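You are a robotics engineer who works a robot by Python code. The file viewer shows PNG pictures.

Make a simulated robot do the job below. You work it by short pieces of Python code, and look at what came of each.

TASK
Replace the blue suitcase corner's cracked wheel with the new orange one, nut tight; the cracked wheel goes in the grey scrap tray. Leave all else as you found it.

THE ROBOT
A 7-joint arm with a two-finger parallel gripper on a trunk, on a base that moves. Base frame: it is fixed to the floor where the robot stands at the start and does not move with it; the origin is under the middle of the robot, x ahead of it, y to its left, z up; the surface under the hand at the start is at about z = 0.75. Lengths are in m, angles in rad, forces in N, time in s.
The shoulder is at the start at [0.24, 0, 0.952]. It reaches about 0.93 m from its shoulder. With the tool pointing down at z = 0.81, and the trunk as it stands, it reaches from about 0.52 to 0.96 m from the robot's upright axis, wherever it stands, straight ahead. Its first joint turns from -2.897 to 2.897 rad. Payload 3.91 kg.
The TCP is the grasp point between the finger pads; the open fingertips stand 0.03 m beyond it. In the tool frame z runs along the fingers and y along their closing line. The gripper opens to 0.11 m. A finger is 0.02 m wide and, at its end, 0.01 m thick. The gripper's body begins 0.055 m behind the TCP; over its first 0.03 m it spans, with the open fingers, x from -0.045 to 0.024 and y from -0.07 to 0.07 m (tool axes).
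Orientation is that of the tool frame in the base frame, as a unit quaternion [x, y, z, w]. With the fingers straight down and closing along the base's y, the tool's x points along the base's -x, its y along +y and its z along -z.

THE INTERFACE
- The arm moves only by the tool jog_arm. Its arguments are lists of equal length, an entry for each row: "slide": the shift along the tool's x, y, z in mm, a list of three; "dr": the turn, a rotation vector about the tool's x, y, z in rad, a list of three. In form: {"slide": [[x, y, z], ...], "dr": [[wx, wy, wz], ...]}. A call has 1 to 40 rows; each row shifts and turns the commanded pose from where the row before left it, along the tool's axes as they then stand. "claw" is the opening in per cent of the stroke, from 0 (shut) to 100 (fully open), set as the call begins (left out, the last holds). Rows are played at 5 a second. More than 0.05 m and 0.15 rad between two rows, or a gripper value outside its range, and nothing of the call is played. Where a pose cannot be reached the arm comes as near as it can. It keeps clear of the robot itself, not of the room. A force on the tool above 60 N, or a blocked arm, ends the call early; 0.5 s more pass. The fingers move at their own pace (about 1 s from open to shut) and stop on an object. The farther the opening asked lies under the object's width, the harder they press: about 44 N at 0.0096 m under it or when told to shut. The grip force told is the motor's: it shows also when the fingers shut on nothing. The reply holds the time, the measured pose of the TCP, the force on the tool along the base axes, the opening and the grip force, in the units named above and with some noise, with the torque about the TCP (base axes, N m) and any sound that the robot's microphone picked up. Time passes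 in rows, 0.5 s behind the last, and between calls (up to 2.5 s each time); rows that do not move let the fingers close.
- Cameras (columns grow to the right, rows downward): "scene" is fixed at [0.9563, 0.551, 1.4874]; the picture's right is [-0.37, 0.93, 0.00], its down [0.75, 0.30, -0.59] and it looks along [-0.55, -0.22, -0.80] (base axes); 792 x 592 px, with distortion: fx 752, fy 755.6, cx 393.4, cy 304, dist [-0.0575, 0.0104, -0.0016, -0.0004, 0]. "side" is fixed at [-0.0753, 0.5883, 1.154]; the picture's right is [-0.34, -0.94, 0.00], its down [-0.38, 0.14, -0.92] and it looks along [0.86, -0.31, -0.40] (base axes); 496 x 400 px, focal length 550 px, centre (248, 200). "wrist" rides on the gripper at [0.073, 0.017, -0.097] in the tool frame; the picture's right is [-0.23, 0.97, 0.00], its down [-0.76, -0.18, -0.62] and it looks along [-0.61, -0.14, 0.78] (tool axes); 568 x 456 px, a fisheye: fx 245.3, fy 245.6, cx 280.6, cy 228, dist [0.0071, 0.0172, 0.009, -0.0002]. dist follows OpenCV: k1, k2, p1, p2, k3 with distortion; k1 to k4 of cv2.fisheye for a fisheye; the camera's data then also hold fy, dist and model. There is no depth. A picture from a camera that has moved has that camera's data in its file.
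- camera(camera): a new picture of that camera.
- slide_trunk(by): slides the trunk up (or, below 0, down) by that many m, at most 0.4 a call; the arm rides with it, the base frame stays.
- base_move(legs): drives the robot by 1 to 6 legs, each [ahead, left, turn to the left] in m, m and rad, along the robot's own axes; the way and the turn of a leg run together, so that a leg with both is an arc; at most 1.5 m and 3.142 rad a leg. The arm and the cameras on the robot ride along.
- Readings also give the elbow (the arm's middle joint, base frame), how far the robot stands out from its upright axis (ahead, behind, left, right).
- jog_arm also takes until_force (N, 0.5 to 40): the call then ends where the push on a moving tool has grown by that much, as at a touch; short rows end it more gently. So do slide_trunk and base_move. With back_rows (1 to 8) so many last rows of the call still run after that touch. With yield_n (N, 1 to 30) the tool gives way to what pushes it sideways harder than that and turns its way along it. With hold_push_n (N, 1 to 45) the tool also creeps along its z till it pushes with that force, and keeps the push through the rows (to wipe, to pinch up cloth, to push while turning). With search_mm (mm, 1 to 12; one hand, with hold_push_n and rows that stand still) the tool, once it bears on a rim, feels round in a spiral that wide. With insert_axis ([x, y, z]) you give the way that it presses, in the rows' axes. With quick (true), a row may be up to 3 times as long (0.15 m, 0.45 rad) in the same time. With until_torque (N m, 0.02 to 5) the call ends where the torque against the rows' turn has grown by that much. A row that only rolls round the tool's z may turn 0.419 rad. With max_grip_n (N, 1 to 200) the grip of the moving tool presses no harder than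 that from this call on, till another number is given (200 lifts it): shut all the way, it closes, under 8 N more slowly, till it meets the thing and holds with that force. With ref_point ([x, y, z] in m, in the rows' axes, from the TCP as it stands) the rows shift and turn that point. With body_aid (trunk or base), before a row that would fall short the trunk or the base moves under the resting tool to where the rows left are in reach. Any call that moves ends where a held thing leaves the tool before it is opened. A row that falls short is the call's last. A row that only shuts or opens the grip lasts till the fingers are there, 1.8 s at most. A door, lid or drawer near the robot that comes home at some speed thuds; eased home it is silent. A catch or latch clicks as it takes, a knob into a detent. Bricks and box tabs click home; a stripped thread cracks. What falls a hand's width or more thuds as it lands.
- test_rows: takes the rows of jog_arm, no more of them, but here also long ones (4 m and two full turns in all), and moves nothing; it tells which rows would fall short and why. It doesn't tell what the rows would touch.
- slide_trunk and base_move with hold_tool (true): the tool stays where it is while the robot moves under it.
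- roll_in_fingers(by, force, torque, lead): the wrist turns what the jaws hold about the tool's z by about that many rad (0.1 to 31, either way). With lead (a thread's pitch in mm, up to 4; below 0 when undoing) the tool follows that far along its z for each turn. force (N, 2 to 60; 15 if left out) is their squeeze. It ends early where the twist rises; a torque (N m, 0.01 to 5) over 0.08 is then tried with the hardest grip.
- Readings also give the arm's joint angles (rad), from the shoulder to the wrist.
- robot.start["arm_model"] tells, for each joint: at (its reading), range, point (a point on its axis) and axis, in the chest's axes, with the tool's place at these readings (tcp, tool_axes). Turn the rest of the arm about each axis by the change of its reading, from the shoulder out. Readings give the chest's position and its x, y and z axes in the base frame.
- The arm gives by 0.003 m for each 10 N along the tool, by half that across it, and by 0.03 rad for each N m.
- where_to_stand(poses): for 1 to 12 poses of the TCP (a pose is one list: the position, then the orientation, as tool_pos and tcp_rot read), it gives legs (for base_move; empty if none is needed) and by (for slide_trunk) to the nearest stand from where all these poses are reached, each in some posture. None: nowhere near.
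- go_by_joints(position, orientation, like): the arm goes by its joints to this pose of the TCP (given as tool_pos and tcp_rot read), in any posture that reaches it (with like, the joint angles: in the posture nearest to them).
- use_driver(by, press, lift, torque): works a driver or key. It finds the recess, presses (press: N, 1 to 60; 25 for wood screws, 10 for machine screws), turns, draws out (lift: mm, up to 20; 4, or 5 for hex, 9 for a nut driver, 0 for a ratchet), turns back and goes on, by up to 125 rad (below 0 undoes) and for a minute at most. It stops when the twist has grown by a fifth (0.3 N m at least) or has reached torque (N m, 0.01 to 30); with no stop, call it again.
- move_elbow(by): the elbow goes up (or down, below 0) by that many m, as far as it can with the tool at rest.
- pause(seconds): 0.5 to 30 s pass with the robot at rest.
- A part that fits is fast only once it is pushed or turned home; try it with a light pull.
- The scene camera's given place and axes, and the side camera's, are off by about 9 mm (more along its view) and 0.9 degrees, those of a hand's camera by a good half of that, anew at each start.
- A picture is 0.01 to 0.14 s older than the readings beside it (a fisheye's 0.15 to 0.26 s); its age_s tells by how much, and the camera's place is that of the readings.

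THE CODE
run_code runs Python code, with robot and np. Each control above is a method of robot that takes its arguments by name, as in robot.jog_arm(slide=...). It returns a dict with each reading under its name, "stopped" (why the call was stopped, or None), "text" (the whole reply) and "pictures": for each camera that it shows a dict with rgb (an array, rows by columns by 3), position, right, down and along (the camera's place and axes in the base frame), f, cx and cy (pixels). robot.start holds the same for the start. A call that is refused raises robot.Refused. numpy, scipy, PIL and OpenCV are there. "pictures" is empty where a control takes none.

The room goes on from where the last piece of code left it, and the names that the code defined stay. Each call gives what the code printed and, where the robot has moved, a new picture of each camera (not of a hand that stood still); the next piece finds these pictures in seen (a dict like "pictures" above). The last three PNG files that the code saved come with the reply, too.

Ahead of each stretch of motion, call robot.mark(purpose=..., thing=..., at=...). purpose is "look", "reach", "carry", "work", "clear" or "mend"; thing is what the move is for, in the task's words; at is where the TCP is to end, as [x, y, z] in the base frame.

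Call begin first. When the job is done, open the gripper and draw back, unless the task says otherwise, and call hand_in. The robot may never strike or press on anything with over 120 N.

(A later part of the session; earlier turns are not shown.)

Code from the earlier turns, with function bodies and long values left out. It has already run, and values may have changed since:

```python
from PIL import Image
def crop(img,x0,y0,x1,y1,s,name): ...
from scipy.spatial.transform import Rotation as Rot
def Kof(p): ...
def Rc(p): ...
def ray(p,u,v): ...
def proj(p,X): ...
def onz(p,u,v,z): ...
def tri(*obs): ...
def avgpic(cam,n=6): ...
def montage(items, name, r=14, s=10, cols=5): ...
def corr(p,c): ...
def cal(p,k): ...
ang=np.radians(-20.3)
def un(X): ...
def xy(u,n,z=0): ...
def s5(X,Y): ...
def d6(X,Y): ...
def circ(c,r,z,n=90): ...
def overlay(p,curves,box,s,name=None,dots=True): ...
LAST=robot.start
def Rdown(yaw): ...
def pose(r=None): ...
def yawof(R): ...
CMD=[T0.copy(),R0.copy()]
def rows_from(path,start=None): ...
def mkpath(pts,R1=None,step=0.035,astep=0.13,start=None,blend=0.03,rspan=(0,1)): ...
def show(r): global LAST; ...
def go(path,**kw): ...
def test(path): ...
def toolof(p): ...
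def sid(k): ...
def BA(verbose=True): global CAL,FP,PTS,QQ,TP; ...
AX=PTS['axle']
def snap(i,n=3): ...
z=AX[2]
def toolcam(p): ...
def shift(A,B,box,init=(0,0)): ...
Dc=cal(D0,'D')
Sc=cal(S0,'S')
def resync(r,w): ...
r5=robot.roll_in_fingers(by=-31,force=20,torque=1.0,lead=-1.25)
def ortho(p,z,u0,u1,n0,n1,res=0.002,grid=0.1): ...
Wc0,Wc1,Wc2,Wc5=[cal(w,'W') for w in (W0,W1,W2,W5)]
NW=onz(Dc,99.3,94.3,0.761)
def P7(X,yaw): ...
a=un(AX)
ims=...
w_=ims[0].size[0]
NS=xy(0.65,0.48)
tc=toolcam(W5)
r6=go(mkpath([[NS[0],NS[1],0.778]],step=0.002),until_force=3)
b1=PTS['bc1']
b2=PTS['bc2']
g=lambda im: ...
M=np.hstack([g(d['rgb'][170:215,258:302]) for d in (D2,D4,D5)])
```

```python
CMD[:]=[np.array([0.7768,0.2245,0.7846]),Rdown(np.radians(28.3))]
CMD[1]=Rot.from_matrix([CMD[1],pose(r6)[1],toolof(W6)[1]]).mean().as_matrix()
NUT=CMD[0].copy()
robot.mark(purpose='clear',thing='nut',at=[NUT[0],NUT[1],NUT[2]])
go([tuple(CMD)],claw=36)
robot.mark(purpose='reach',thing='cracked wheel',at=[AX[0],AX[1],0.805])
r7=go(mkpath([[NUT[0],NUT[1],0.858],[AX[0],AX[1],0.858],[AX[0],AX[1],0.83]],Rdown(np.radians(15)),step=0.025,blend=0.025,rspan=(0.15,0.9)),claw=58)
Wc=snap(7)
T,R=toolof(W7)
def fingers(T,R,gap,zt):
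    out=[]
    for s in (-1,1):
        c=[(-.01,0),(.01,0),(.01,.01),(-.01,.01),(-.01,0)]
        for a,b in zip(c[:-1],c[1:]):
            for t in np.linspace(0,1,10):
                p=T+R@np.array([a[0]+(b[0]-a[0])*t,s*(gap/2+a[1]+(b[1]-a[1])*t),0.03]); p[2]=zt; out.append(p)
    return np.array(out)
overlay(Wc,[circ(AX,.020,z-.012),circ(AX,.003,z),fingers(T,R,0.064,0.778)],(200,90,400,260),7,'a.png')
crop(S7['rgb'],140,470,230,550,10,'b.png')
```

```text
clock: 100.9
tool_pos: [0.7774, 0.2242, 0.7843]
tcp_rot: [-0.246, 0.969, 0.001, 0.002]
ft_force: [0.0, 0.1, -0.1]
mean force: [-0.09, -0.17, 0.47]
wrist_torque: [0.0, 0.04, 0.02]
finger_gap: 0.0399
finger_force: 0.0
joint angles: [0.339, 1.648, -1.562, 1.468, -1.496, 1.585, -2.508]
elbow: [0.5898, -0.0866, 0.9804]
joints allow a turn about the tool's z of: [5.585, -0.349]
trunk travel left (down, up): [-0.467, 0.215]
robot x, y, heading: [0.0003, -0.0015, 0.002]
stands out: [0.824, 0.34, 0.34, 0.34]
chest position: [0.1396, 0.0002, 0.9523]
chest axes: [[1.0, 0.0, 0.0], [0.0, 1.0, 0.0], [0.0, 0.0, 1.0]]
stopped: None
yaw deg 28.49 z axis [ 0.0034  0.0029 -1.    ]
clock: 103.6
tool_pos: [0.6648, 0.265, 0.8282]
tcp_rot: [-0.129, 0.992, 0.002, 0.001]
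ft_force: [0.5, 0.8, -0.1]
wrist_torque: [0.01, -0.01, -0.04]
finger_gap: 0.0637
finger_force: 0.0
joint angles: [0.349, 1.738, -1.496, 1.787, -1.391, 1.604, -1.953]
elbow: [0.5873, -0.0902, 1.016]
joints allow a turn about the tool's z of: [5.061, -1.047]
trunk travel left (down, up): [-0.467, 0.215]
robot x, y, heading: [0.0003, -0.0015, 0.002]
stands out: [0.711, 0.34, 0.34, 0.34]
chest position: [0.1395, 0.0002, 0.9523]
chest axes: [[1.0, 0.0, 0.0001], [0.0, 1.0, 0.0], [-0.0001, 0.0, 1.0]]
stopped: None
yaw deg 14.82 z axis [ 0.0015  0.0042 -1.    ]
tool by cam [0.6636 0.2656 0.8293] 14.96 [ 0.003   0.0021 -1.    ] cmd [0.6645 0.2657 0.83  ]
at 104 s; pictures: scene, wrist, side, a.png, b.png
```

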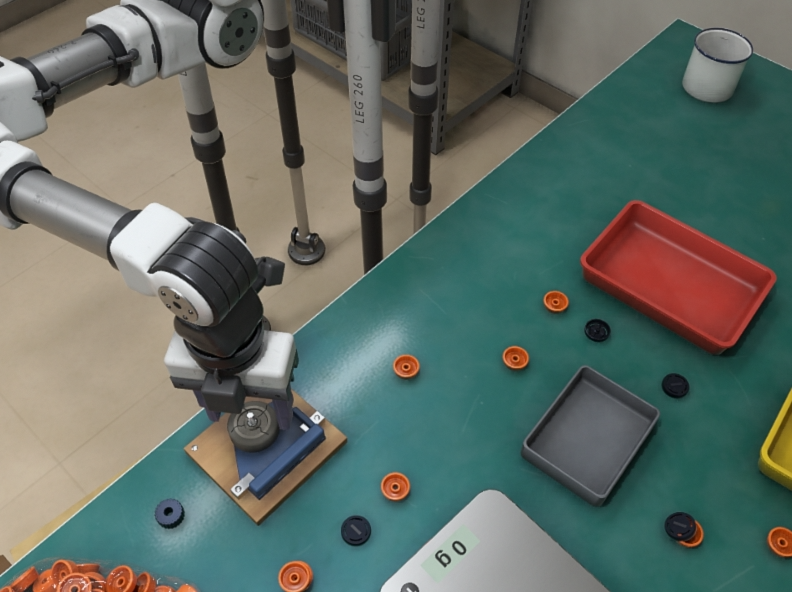

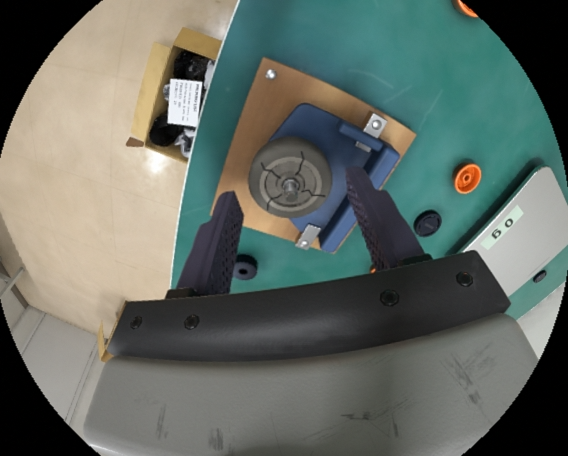

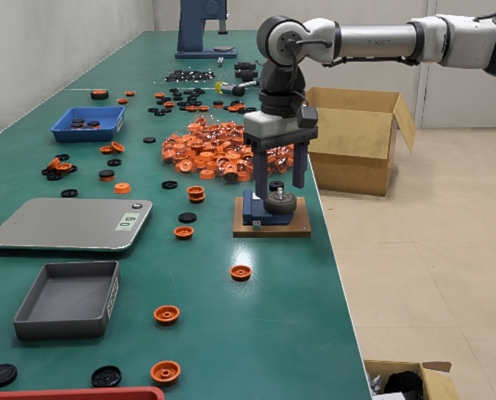

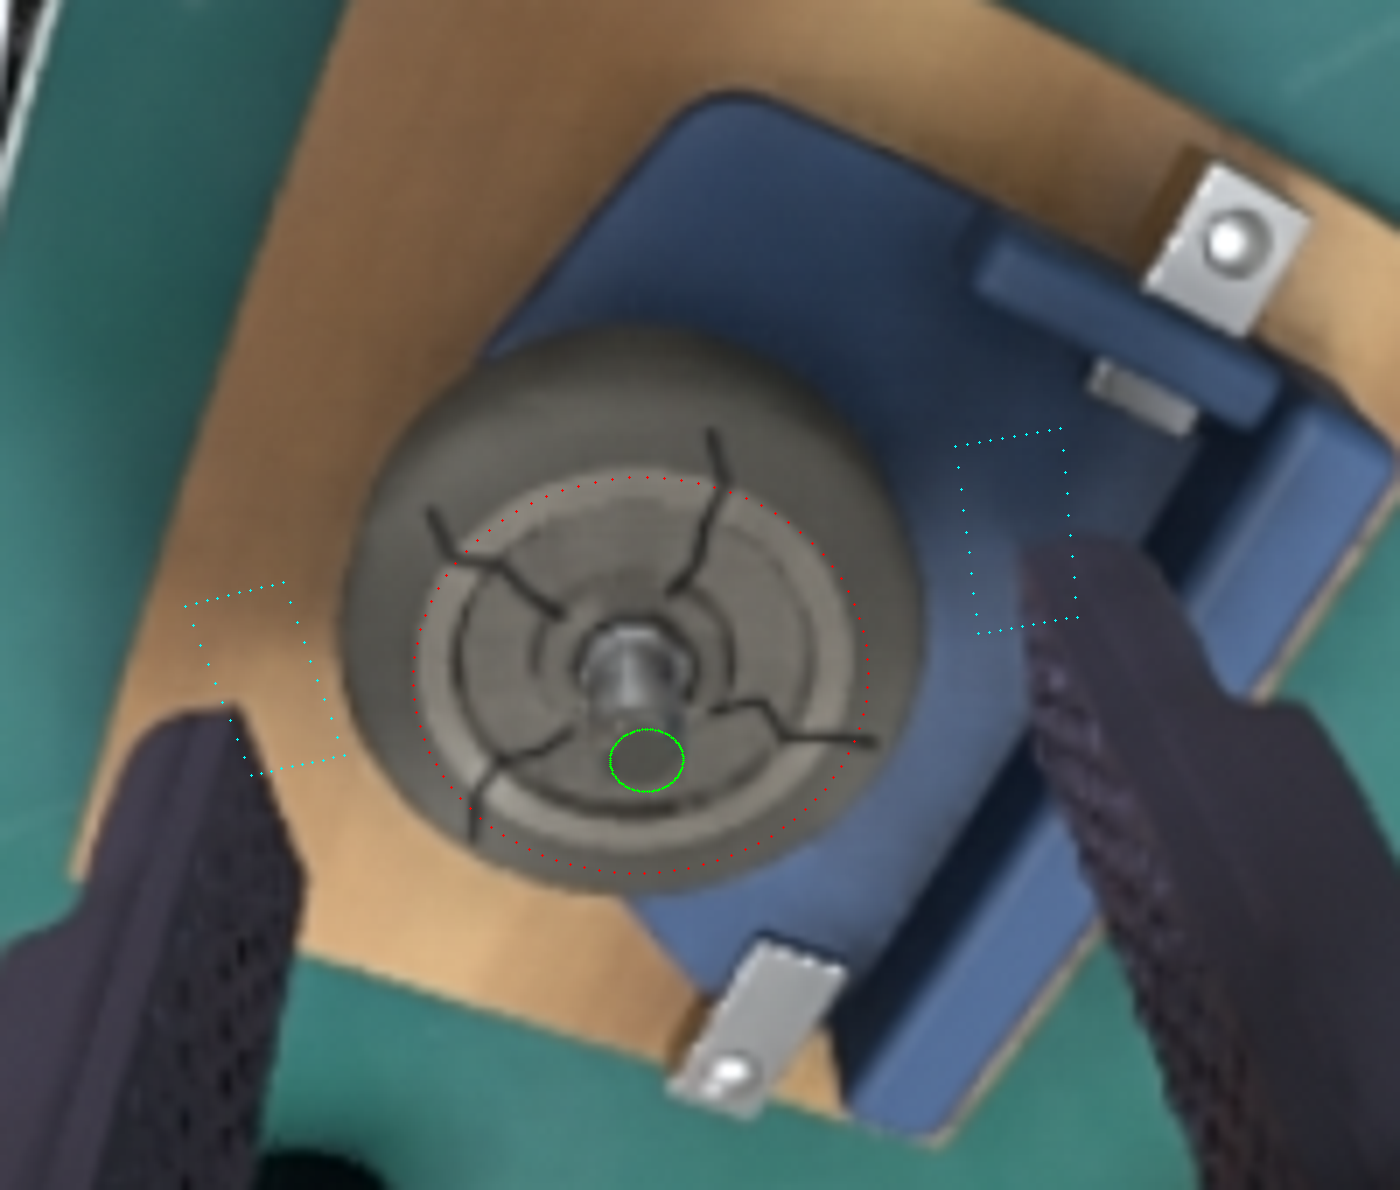

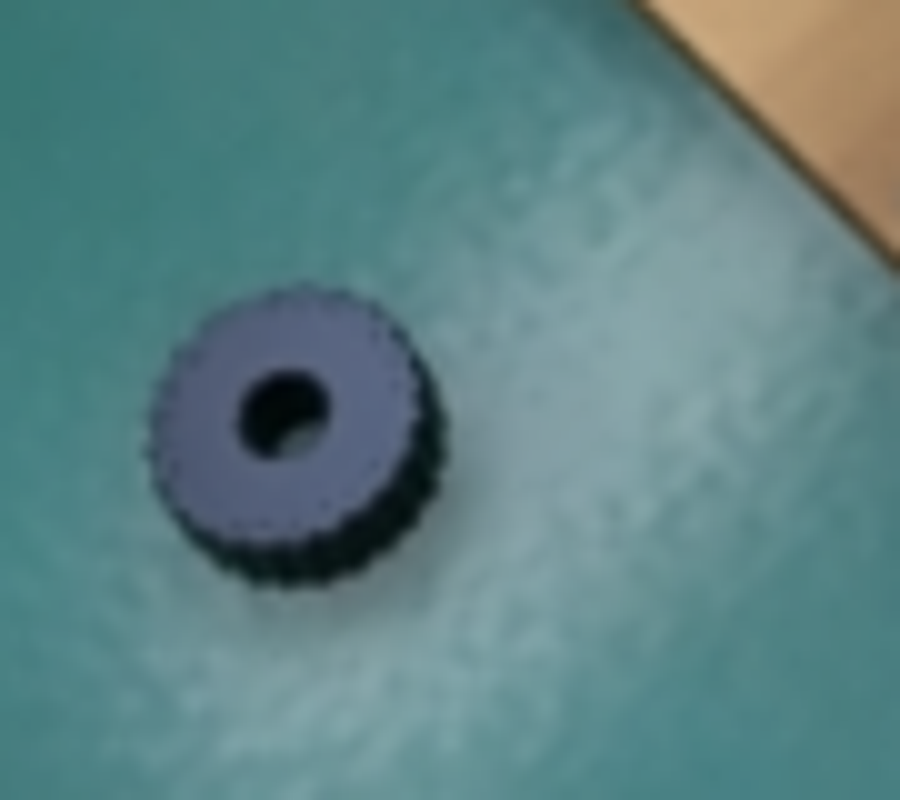

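```python
CMD[0]=CMD[0]+np.array([-0.0002,0,-0.0007]); CMD[1]=Rot.from_matrix([CMD[1],pose(r7)[1],toolof(W7)[1]]).mean().as_matrix()
go(mkpath([[AX[0],AX[1],0.804]],Rdown(np.radians(15)),step=0.012))
r8=go([tuple(CMD)],claw=0,max_grip_n=25)
Wc=snap(8)
overlay(toolcam(W8),[circ([0,0],.020,.012),circ([0,0],.003,-.001),circ([0,0],.027,.018),circ([0,0],.027,.029)],(215,130,370,270),8,'a.png')
print('nut',tri((Sc,167.9,511),(Wc,243.8,268.2)),onz(Sc,167.9,511,0.7635))
```

```text
clock: 104.6
tool_pos: [0.6649, 0.2656, 0.8039]
tcp_rot: [-0.13, 0.992, -0.004, -0.004]
ft_force: [-0.1, 0.1, 1.4]
wrist_torque: [0.0, -0.01, 0.01]
finger_gap: 0.0637
finger_force: 0.1
joint angles: [0.342, 1.71, -1.536, 1.791, -1.422, 1.581, -1.95]
elbow: [0.5888, -0.0856, 1.0029]
joints allow a turn about the tool's z of: [5.061, -1.047]
trunk travel left (down, up): [-0.467, 0.215]
robot x, y, heading: [0.0003, -0.0015, 0.002]
stands out: [0.712, 0.34, 0.34, 0.34]
chest position: [0.1397, 0.0002, 0.9523]
chest axes: [[1.0, 0.0, -0.0001], [0.0, 1.0, 0.0001], [0.0001, -0.0001, 1.0]]
stopped: None
yaw deg 14.93 z axis [-0.0069 -0.009  -0.9999]
clock: 105.7
tool_pos: [0.6648, 0.2656, 0.804]
tcp_rot: [-0.13, 0.992, -0.004, -0.004]
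ft_force: [0.1, -0.1, -0.3]
mean force: [-0.05, 0.0, 0.3]
wrist_torque: [0.02, -0.04, 0.0]
finger_gap: 0.0527
finger_force: 25.7
joint angles: [0.342, 1.71, -1.538, 1.791, -1.422, 1.581, -1.95]
elbow: [0.5888, -0.0856, 1.0029]
joints allow a turn about the tool's z of: [5.061, -1.047]
trunk travel left (down, up): [-0.467, 0.215]
robot x, y, heading: [0.0003, -0.0015, 0.002]
stands out: [0.712, 0.34, 0.34, 0.34]
chest position: [0.1396, 0.0002, 0.9523]
chest axes: [[1.0, 0.0, 0.0], [0.0, 1.0, 0.0], [0.0, 0.0, 1.0]]
stopped: None
yaw deg 14.93 z axis [-0.0069 -0.009  -0.9999]
tool by cam [0.6652 0.2663 0.8048] 14.96 [-0.004  -0.0082 -1.    ] cmd [0.6645 0.2657 0.804 ]
nut (array([0.7715, 0.222 , 0.7434]), [0.0055, 0.0055]) [0.7767 0.2249 0.7635]
at 106 s; pictures: scene, wrist, side, a.png
```

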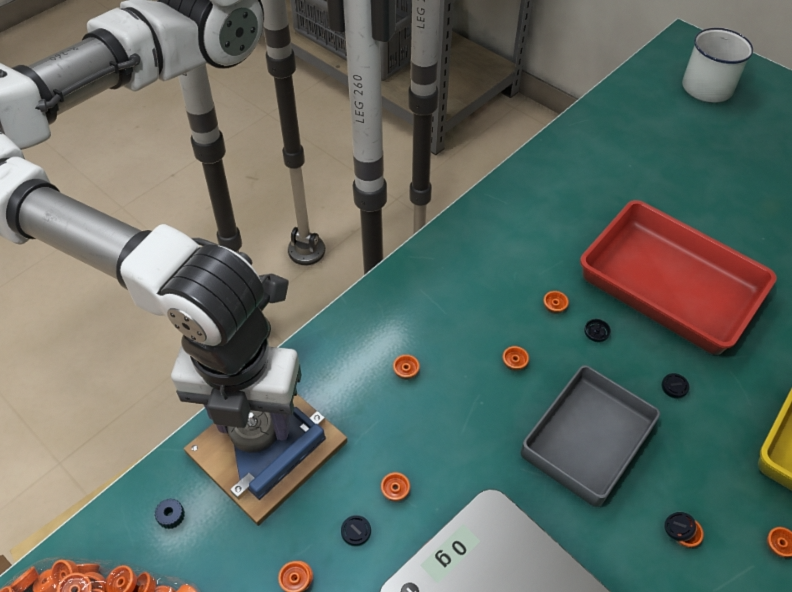

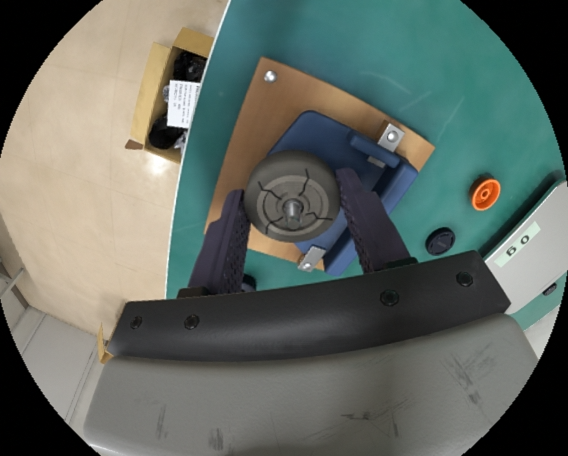

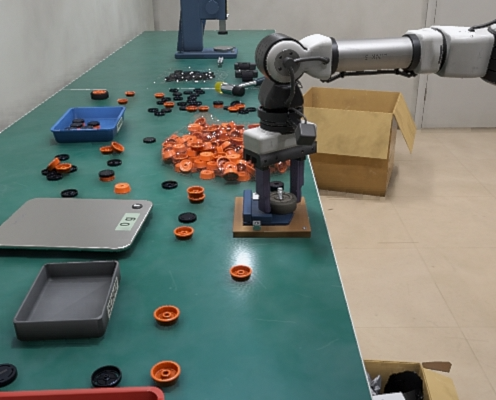

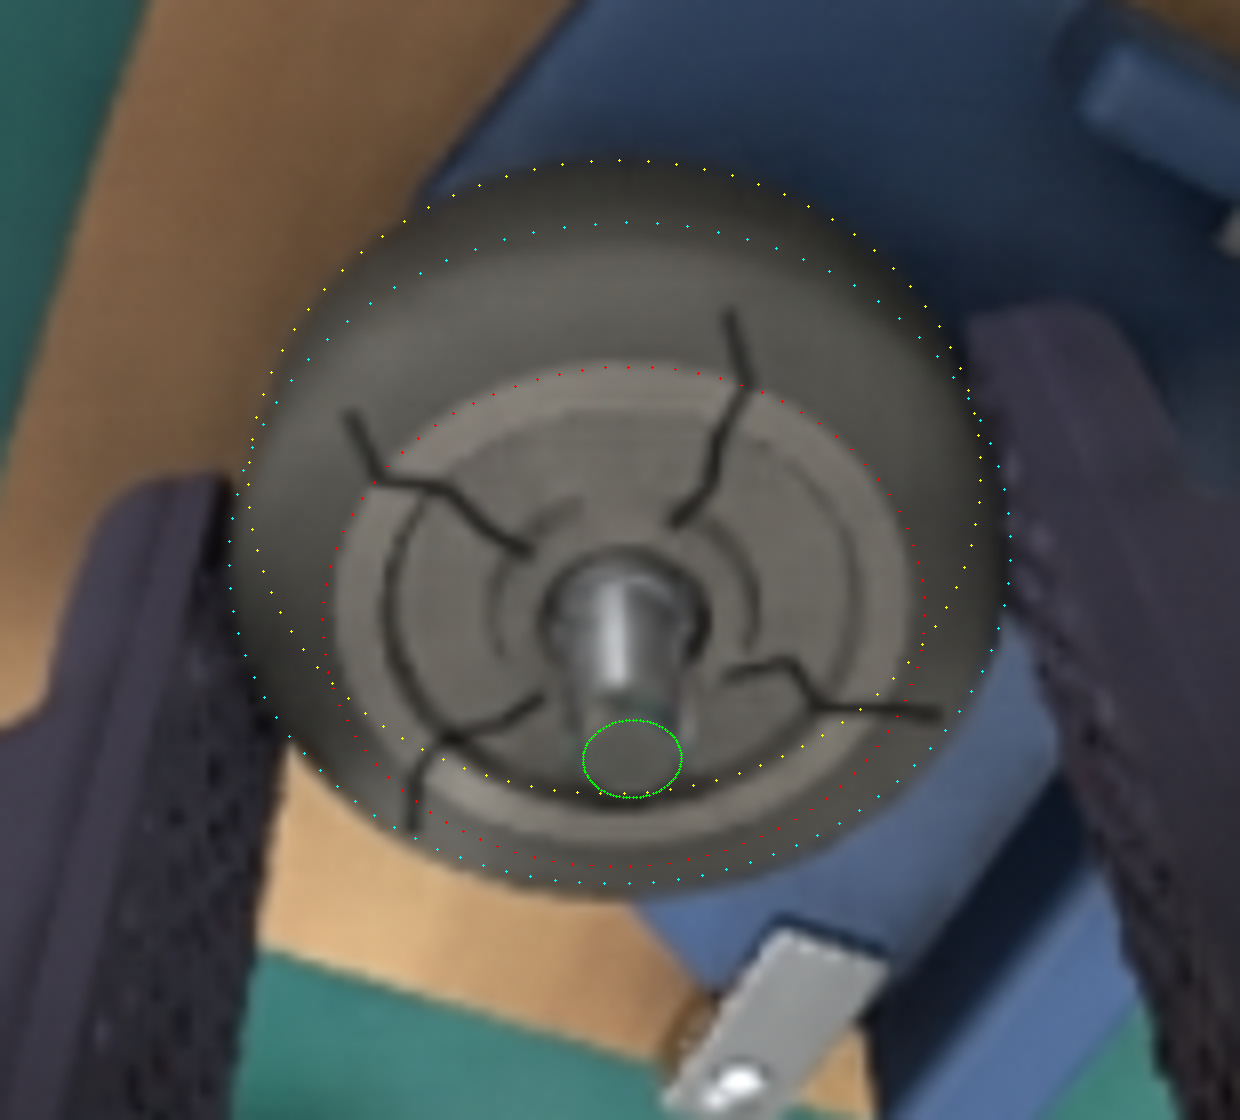

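```python
TR=np.mean([onz(Sc,*uv,0.777) for uv in [(585,364),(662,412),(601,503),(520,447)]],0); print(TR,un(TR))
robot.mark(purpose='carry',thing='cracked wheel',at=[TR[0],TR[1],0.787])
r=go(mkpath([[AX[0],AX[1],0.843]],step=0.006),until_force=12)
if not r['stopped']:
    r9=go(mkpath([[AX[0],AX[1],0.875],[TR[0],TR[1],0.865],[TR[0],TR[1],0.80]],Rdown(np.radians(62)),step=0.035,blend=0.04,rspan=(0.05,0.9)))
Wc=snap(9)
crop(S9['rgb'],200,380,340,500,9,'a.png');crop(D9['rgb'],235,170,325,240,12,'b.png');crop(W9['rgb'],130,60,450,320,4,'c.png')
```

```text
[0.5299 0.6013 0.777 ] [0.2884 0.7478 0.777 ]
clock: 107.9
tool_pos: [0.6634, 0.2659, 0.8428]
tcp_rot: [-0.13, 0.992, -0.004, -0.004]
ft_force: [0.3, -0.1, -0.5]
wrist_torque: [0.0, -0.01, -0.02]
finger_gap: 0.0527
finger_force: 25.2
joint angles: [0.339, 1.759, -1.48, 1.766, -1.365, 1.63, -1.958]
elbow: [0.5859, -0.0852, 1.0248]
joints allow a turn about the tool's z of: [5.061, -1.047]
trunk travel left (down, up): [-0.467, 0.215]
robot x, y, heading: [0.0003, -0.0015, 0.002]
stands out: [0.712, 0.34, 0.34, 0.34]
chest position: [0.1396, 0.0003, 0.9523]
chest axes: [[1.0, 0.0, 0.0], [0.0, 1.0, -0.0001], [0.0, 0.0001, 1.0]]
stopped: None
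yaw deg 14.93 z axis [-0.0069 -0.009  -0.9999]
clock: 111.6
tool_pos: [0.5321, 0.6016, 0.7985]
tcp_rot: [-0.511, 0.859, -0.001, -0.002]
ft_force: [-0.3, -0.1, 0.1]
wrist_torque: [-0.01, -0.04, 0.01]
finger_gap: 0.0527
finger_force: 25.6
joint angles: [-0.639, 1.672, -1.599, 0.958, -1.468, 1.611, -2.62]
elbow: [0.51, 0.2396, 0.9871]
joints allow a turn about the tool's z of: [5.585, -0.349]
trunk travel left (down, up): [-0.467, 0.215]
robot x, y, heading: [0.0003, -0.0015, 0.002]
stands out: [0.592, 0.34, 0.65, 0.34]
chest position: [0.1396, 0.0001, 0.9523]
chest axes: [[1.0, 0.0, 0.0], [0.0, 1.0, 0.0001], [0.0, -0.0001, 1.0]]
stopped: None
yaw deg 61.49 z axis [-0.0024 -0.0038 -1.    ]
tool by cam [0.5316 0.6017 0.7993] 61.7 [-0.0032 -0.0038 -1.    ] cmd [0.5299 0.6013 0.8   ]
at 112 s; pictures: scene, wrist, side, a.png, b.png, c.png
```

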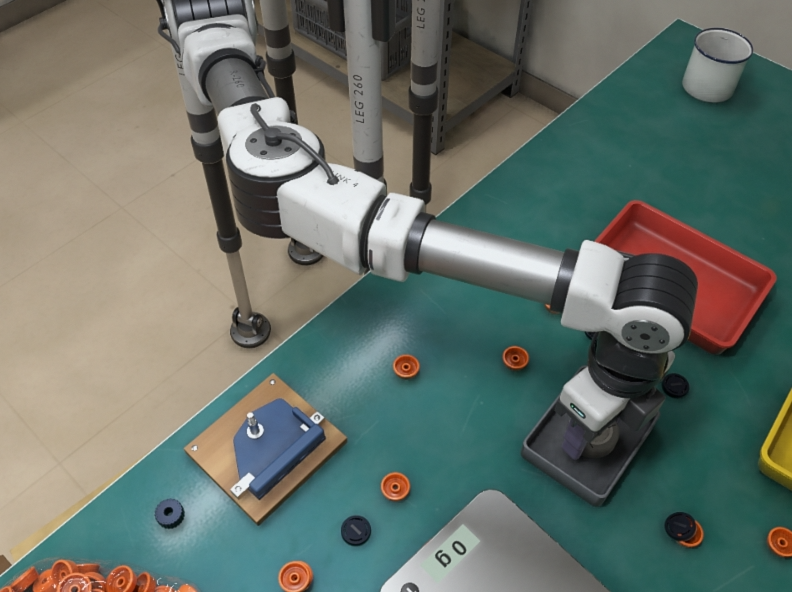

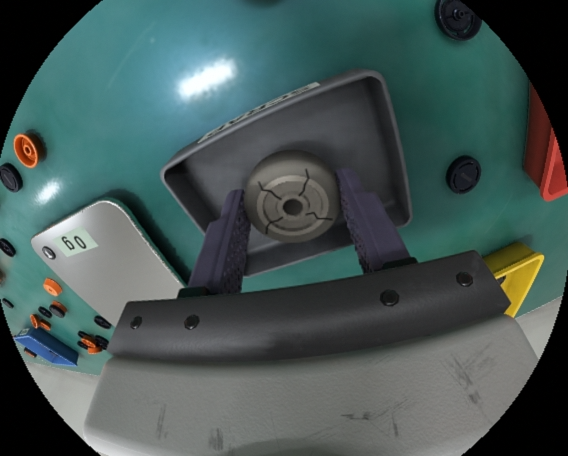

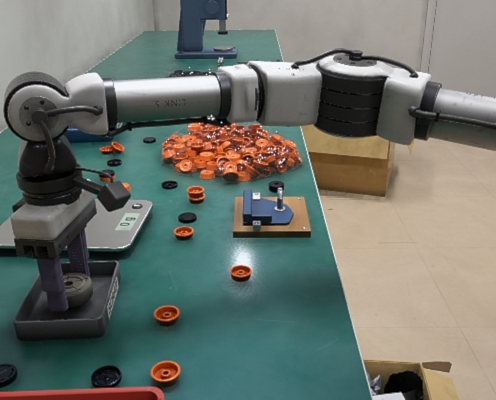

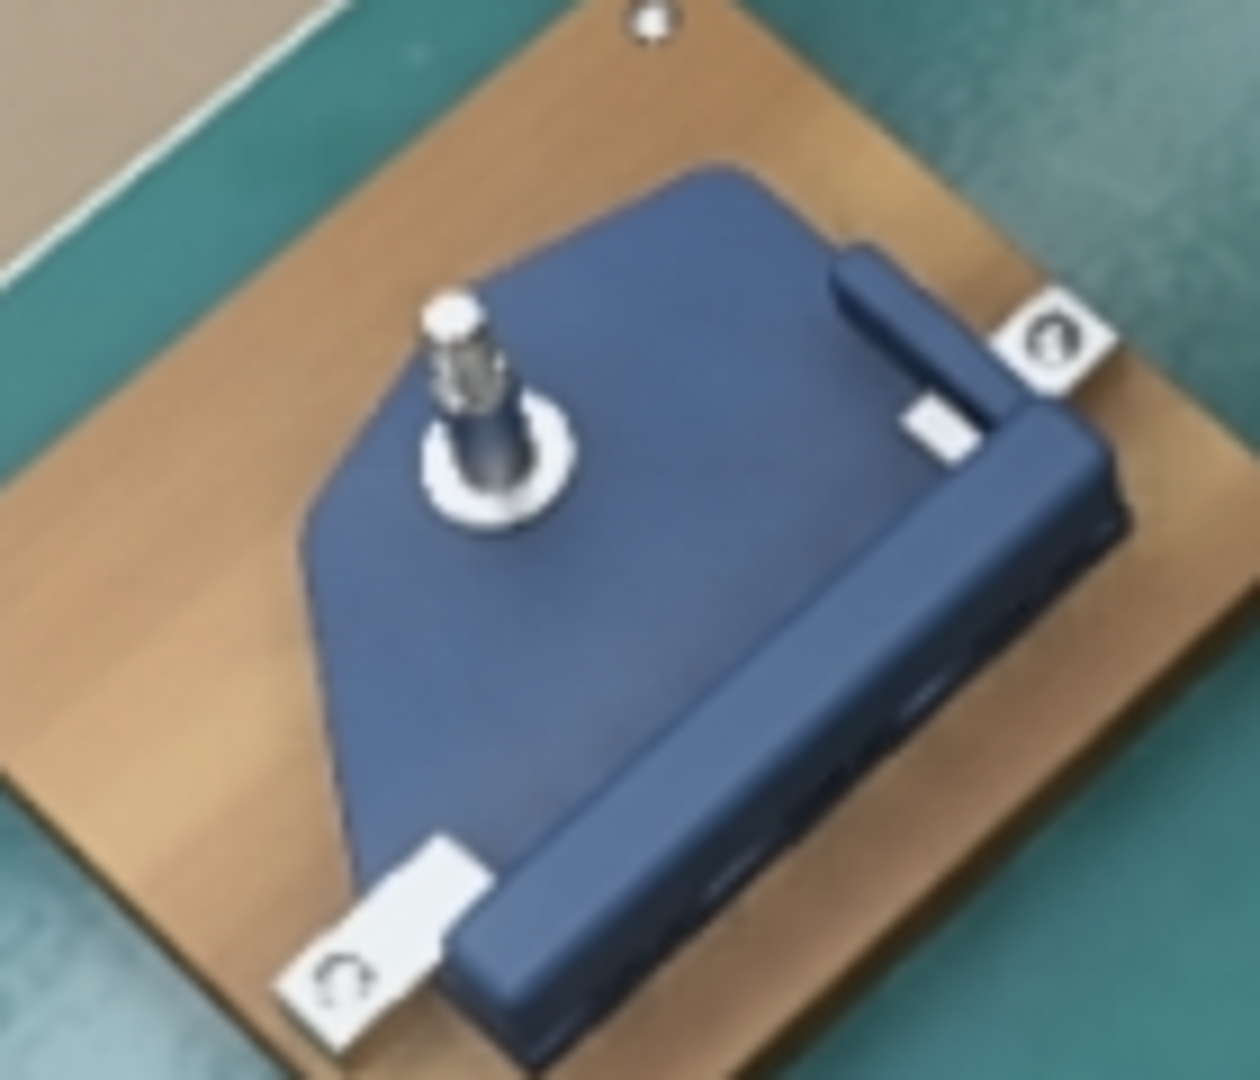

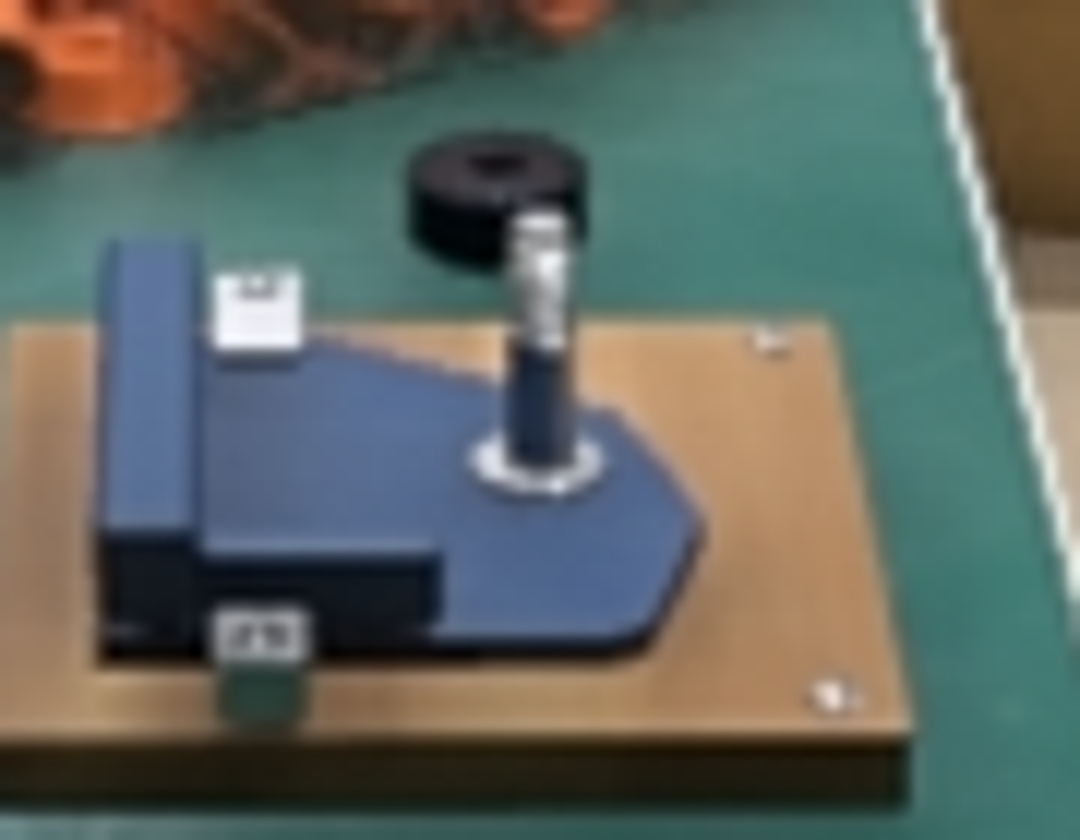

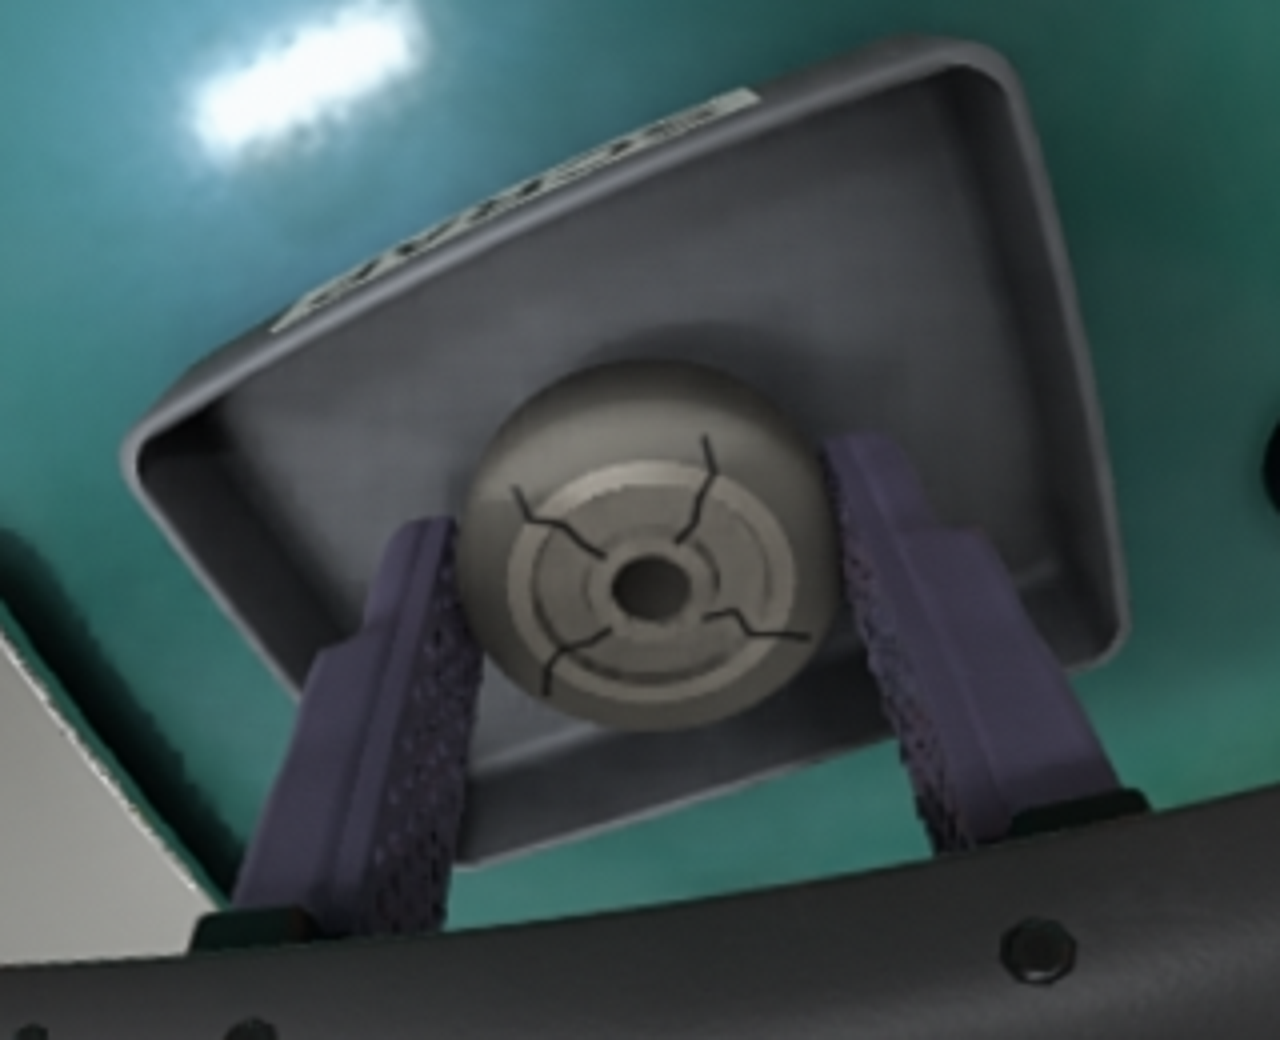

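```python
r=go(mkpath([[TR[0],TR[1],0.78]],step=0.003),until_force=3)
robot.mark(purpose='clear',thing='cracked wheel',at=[TR[0],TR[1],0.88])
r10=go([tuple(CMD)],claw=66)
Wc=snap(10)
Wc6,Wc7,Wc8=[cal(w,'W') for w in (W6,W7,W8)]
ims=[ortho(w,0.0,-1.0,2.6,-2.0,0.6,res=0.0055,grid=0.2) for w in (Wc0,Wc1,Wc7,Sc)]
w_,h_=ims[0].size; M=Image.new('RGB',(2*w_,2*h_))
for i,im in enumerate(ims): M.paste(im,((i%2)*w_,(i//2)*h_))
M.save('a.png')
print('flap near',[ (un(x[0]),x[1]) for x in [tri((Wc0,179.5,141),(Wc7,154,42.5))]])
print('flap far',[ (un(x[0]),x[1]) for x in [tri((Wc0,179.5,207),(Wc7,130,136),(Wc5,120.5,37),(Wc6,124,69))]])
print('box far',[ (un(x[0]),x[1]) for x in [tri((Wc7,143.5,146),(Wc5,125,59),(Wc6,134,87),(Dc,421,364))]])
print('side flap near',[ (un(x[0]),x[1]) for x in [tri((Wc0,198,128),(Wc7,183,27))]])
```

```text
clock: 113.6
tool_pos: [0.5314, 0.6025, 0.7878]
tcp_rot: [-0.511, 0.859, -0.001, -0.002]
ft_force: [0.1, 0.6, 1.3]
wrist_torque: [-0.02, -0.04, -0.03]
finger_gap: 0.0527
finger_force: 25.0
joint angles: [-0.639, 1.66, -1.606, 0.962, -1.475, 1.597, -2.618]
elbow: [0.5064, 0.2443, 0.9813]
joints allow a turn about the tool's z of: [5.585, -0.349]
trunk travel left (down, up): [-0.467, 0.215]
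robot x, y, heading: [0.0003, -0.0015, 0.002]
stands out: [0.592, 0.34, 0.65, 0.34]
chest position: [0.1396, 0.0002, 0.9522]
chest axes: [[1.0, 0.0, 0.0], [0.0, 1.0, 0.0], [0.0, 0.0, 1.0]]
stopped in row 7: the force on the tool changed by as much as was asked; the commanded pose now lies on the row's line, as far along as the tool got
stopped: stopped in row 7: the force on the tool changed by as much as was asked; the commanded pose now lies on the row's line, as far along as the tool got
yaw deg 61.49 z axis [-0.0024 -0.0038 -1.    ]
clock: 114.3
tool_pos: [0.5314, 0.6025, 0.7878]
tcp_rot: [-0.511, 0.859, -0.001, -0.002]
ft_force: [-0.3, -0.3, 0.2]
mean force: [-0.14, -0.03, 0.37]
wrist_torque: [-0.01, -0.01, -0.01]
finger_gap: 0.0727
finger_force: 0.1
joint angles: [-0.639, 1.66, -1.606, 0.962, -1.475, 1.597, -2.618]
elbow: [0.5064, 0.2443, 0.9813]
joints allow a turn about the tool's z of: [5.585, -0.349]
trunk travel left (down, up): [-0.467, 0.215]
robot x, y, heading: [0.0003, -0.0015, 0.002]
stands out: [0.592, 0.34, 0.65, 0.34]
chest position: [0.1396, 0.0002, 0.9523]
chest axes: [[1.0, 0.0, 0.0], [0.0, 1.0, 0.0], [0.0, 0.0, 1.0]]
stopped: None
yaw deg 61.49 z axis [-0.0024 -0.0038 -1.    ]
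tool by cam [0.5316 0.6016 0.7896] 61.76 [-0.0026 -0.0038 -1.    ] cmd [0.5314 0.6025 0.7878]
flap near [(array([0.5278, 0.0295, 0.1009]), [0.0003, 0.0003])]
flap far [(array([0.8635, 0.0068, 0.1189]), [0.0028, 0.0101, 0.0058, 0.0022])]
box far [(array([0.8912, 0.0769, 0.1341]), [0.0008, 0.0052, 0.0027, 0.0023])]
side flap near [(array([0.4585, 0.1237, 0.1257]), [0.0014, 0.0014])]
at 114 s; pictures: scene, wrist, side, a.png
```

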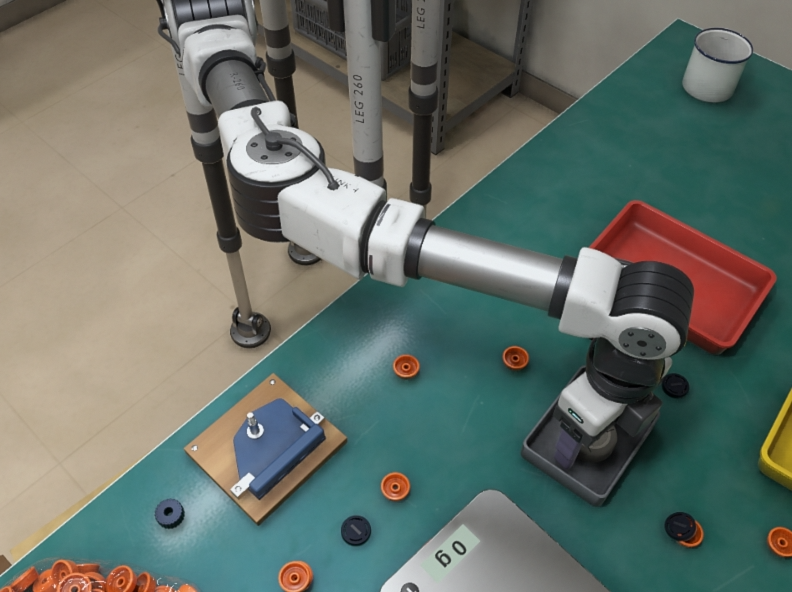

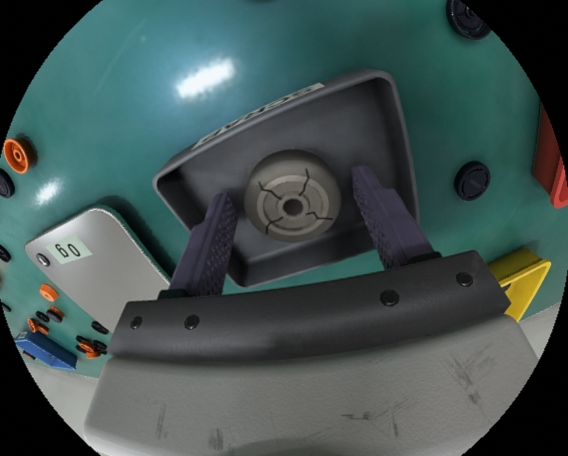

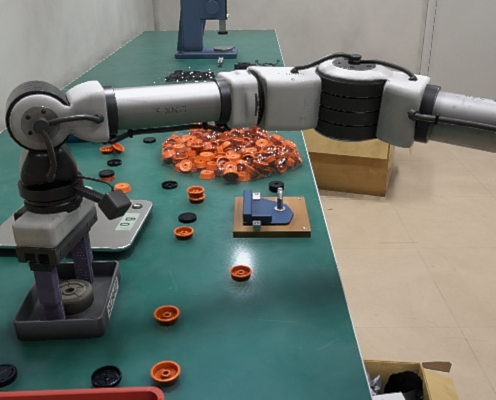

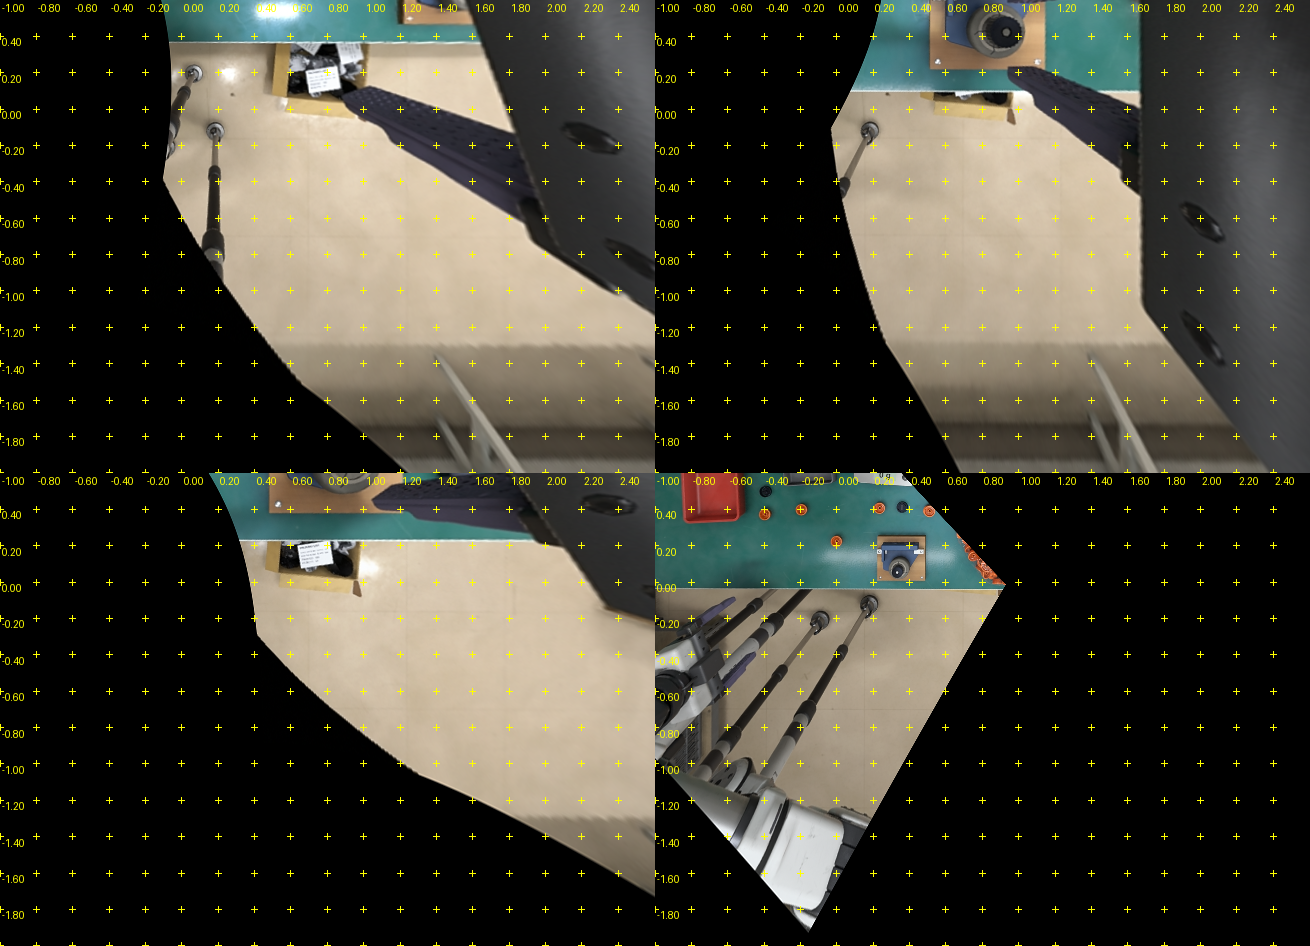

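```python
resync(r10,W10)
def basepose(r=None):
    x,y,h=(r or LAST)['robot x, y, heading']; a=un(np.array([x,y,0])); return np.array([a[0],a[1],h-ang])
def legs_to(way,start=None):
    p=basepose() if start is None else np.array(start); out=[]
    for q in way:
        q=np.array([q[0],q[1],np.radians(q[2])]); d=q[:2]-p[:2]; th=q[2]-p[2]; m=p[2]+th/2
        k=1 if abs(th)<1e-6 else (th/2)/np.sin(th/2)
        out.append([float(k*(d[0]*np.cos(m)+d[1]*np.sin(m))),float(k*(-d[0]*np.sin(m)+d[1]*np.cos(m))),float(th)]); p=q
    return out
robot.mark(purpose='clear',thing='cracked wheel',at=[0.86,0.02,0.92])
go(mkpath([[CMD[0][0],CMD[0][1],0.90],[0.76,0.34,0.92],[0.86,0.02,0.92]],Rdown(np.radians(-5)),step=0.045,blend=0.055,rspan=(0.12,1)))
robot.mark(purpose='reach',thing='new orange wheel',at=[NW[0],NW[1],0.785])
L=legs_to([(0.22,-0.50,90)]); print(L)
r=robot.base_move(legs=L); show(r); print(basepose())
```

```text
clock: 119.2
tool_pos: [0.861, 0.0198, 0.9188]
tcp_rot: [0.042, 0.999, 0.0, 0.001]
ft_force: [-0.7, -0.4, -0.1]
wrist_torque: [0.02, 0.0, -0.03]
finger_gap: 0.0727
finger_force: 0.1
joint angles: [0.56, 1.824, -1.464, 1.141, -1.384, 1.77, -2.445]
elbow: [0.5545, -0.1555, 1.0479]
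joints allow a turn about the tool's z of: [5.585, -0.524]
trunk travel left (down, up): [-0.467, 0.215]
robot x, y, heading: [0.0003, -0.0015, 0.002]
stands out: [0.911, 0.34, 0.34, 0.34]
chest position: [0.1396, 0.0003, 0.9523]
chest axes: [[1.0, 0.0001, 0.0], [-0.0001, 1.0, -0.0001], [0.0, 0.0001, 1.0]]
stopped: None
yaw deg -4.81 z axis [ 0.002  -0.0001 -1.    ]
[[-0.3027297975462168, -0.49440119984024544, 1.2144944886400477]]
clock: 123.6
tool_pos: [0.3138, 0.2688, 0.9187]
tcp_rot: [-0.536, 0.845, 0.0, 0.001]
ft_force: [-0.1, -0.3, 0.9]
wrist_torque: [0.02, 0.0, 0.03]
finger_gap: 0.0727
finger_force: 0.2
joint angles: [0.559, 1.824, -1.464, 1.14, -1.384, 1.77, -2.445]
elbow: [0.3728, -0.0812, 1.0454]
trunk travel left (down, up): [-0.467, 0.215]
robot x, y, heading: [0.0318, -0.5493, 1.212]
stands out: [0.912, 0.34, 0.34, 0.34]
chest position: [0.0814, -0.414, 0.9531]
chest axes: [[0.3486, 0.9373, -0.0002], [-0.9373, 0.3486, -0.0002], [-0.0001, 0.0003, 1.0]]
cut short: leg 1
stopped: None
yaw deg 64.78 z axis [ 0.0017  0.0011 -1.    ]
[ 0.2204 -0.5041  1.5663]
at 124 s; pictures: scene, wrist, side
```

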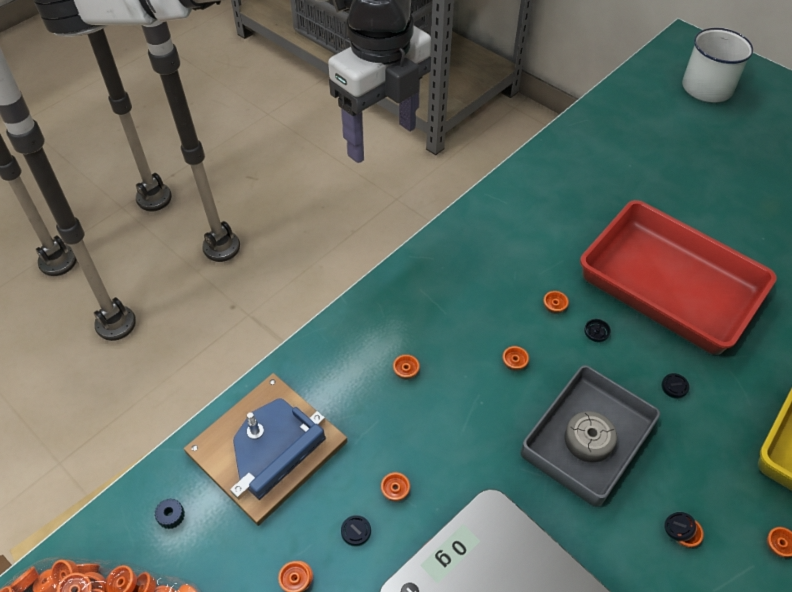

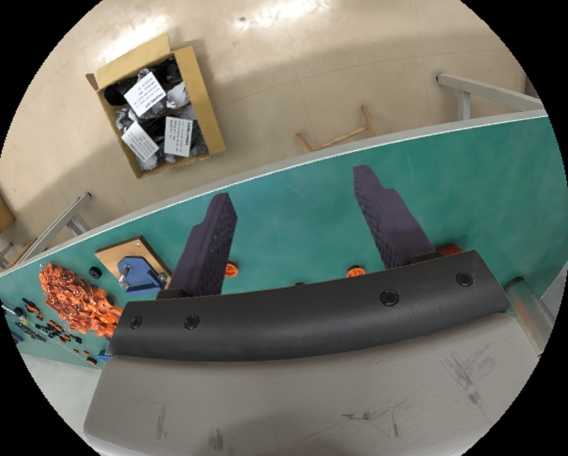

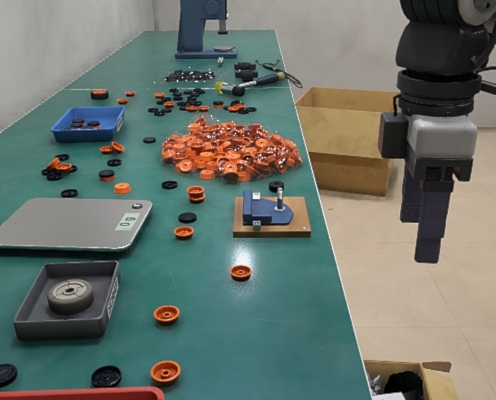

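```python
r11=r; Wc=snap(11)
print('leg',un(onz(Wc,88,194,0)),un(onz(Wc,438,79,0)))
for k in ['hub1','hub3','scr1','scr2','axle']: print(k,proj(Wc,PTS[k]))
overlay(Wc,[np.array([PTS[k] for k in PTS])],(0,150,400,380),4,'a.png')
ortho(Wc,0.0,-0.5,2.4,-0.6,0.9,res=0.0025,grid=0.1).save('b.png')
```

```text
tool by cam [0.3126 0.2689 0.9197] 64.94 [ 0.0015  0.0043 -1.    ] cmd [0.86 0.02 0.92]
leg [1.4394 0.4838 0.    ] [-0.4553  0.495   0.    ]
hub1 [[226.2967 268.5916]]
hub3 [[353.2629 272.3965]]
scr1 [[135.8398 243.7438]]
scr2 [[ 97.1733 255.7631]]
axle [[117.6791 282.546 ]]
at 124 s; pictures: a.png, b.png
```

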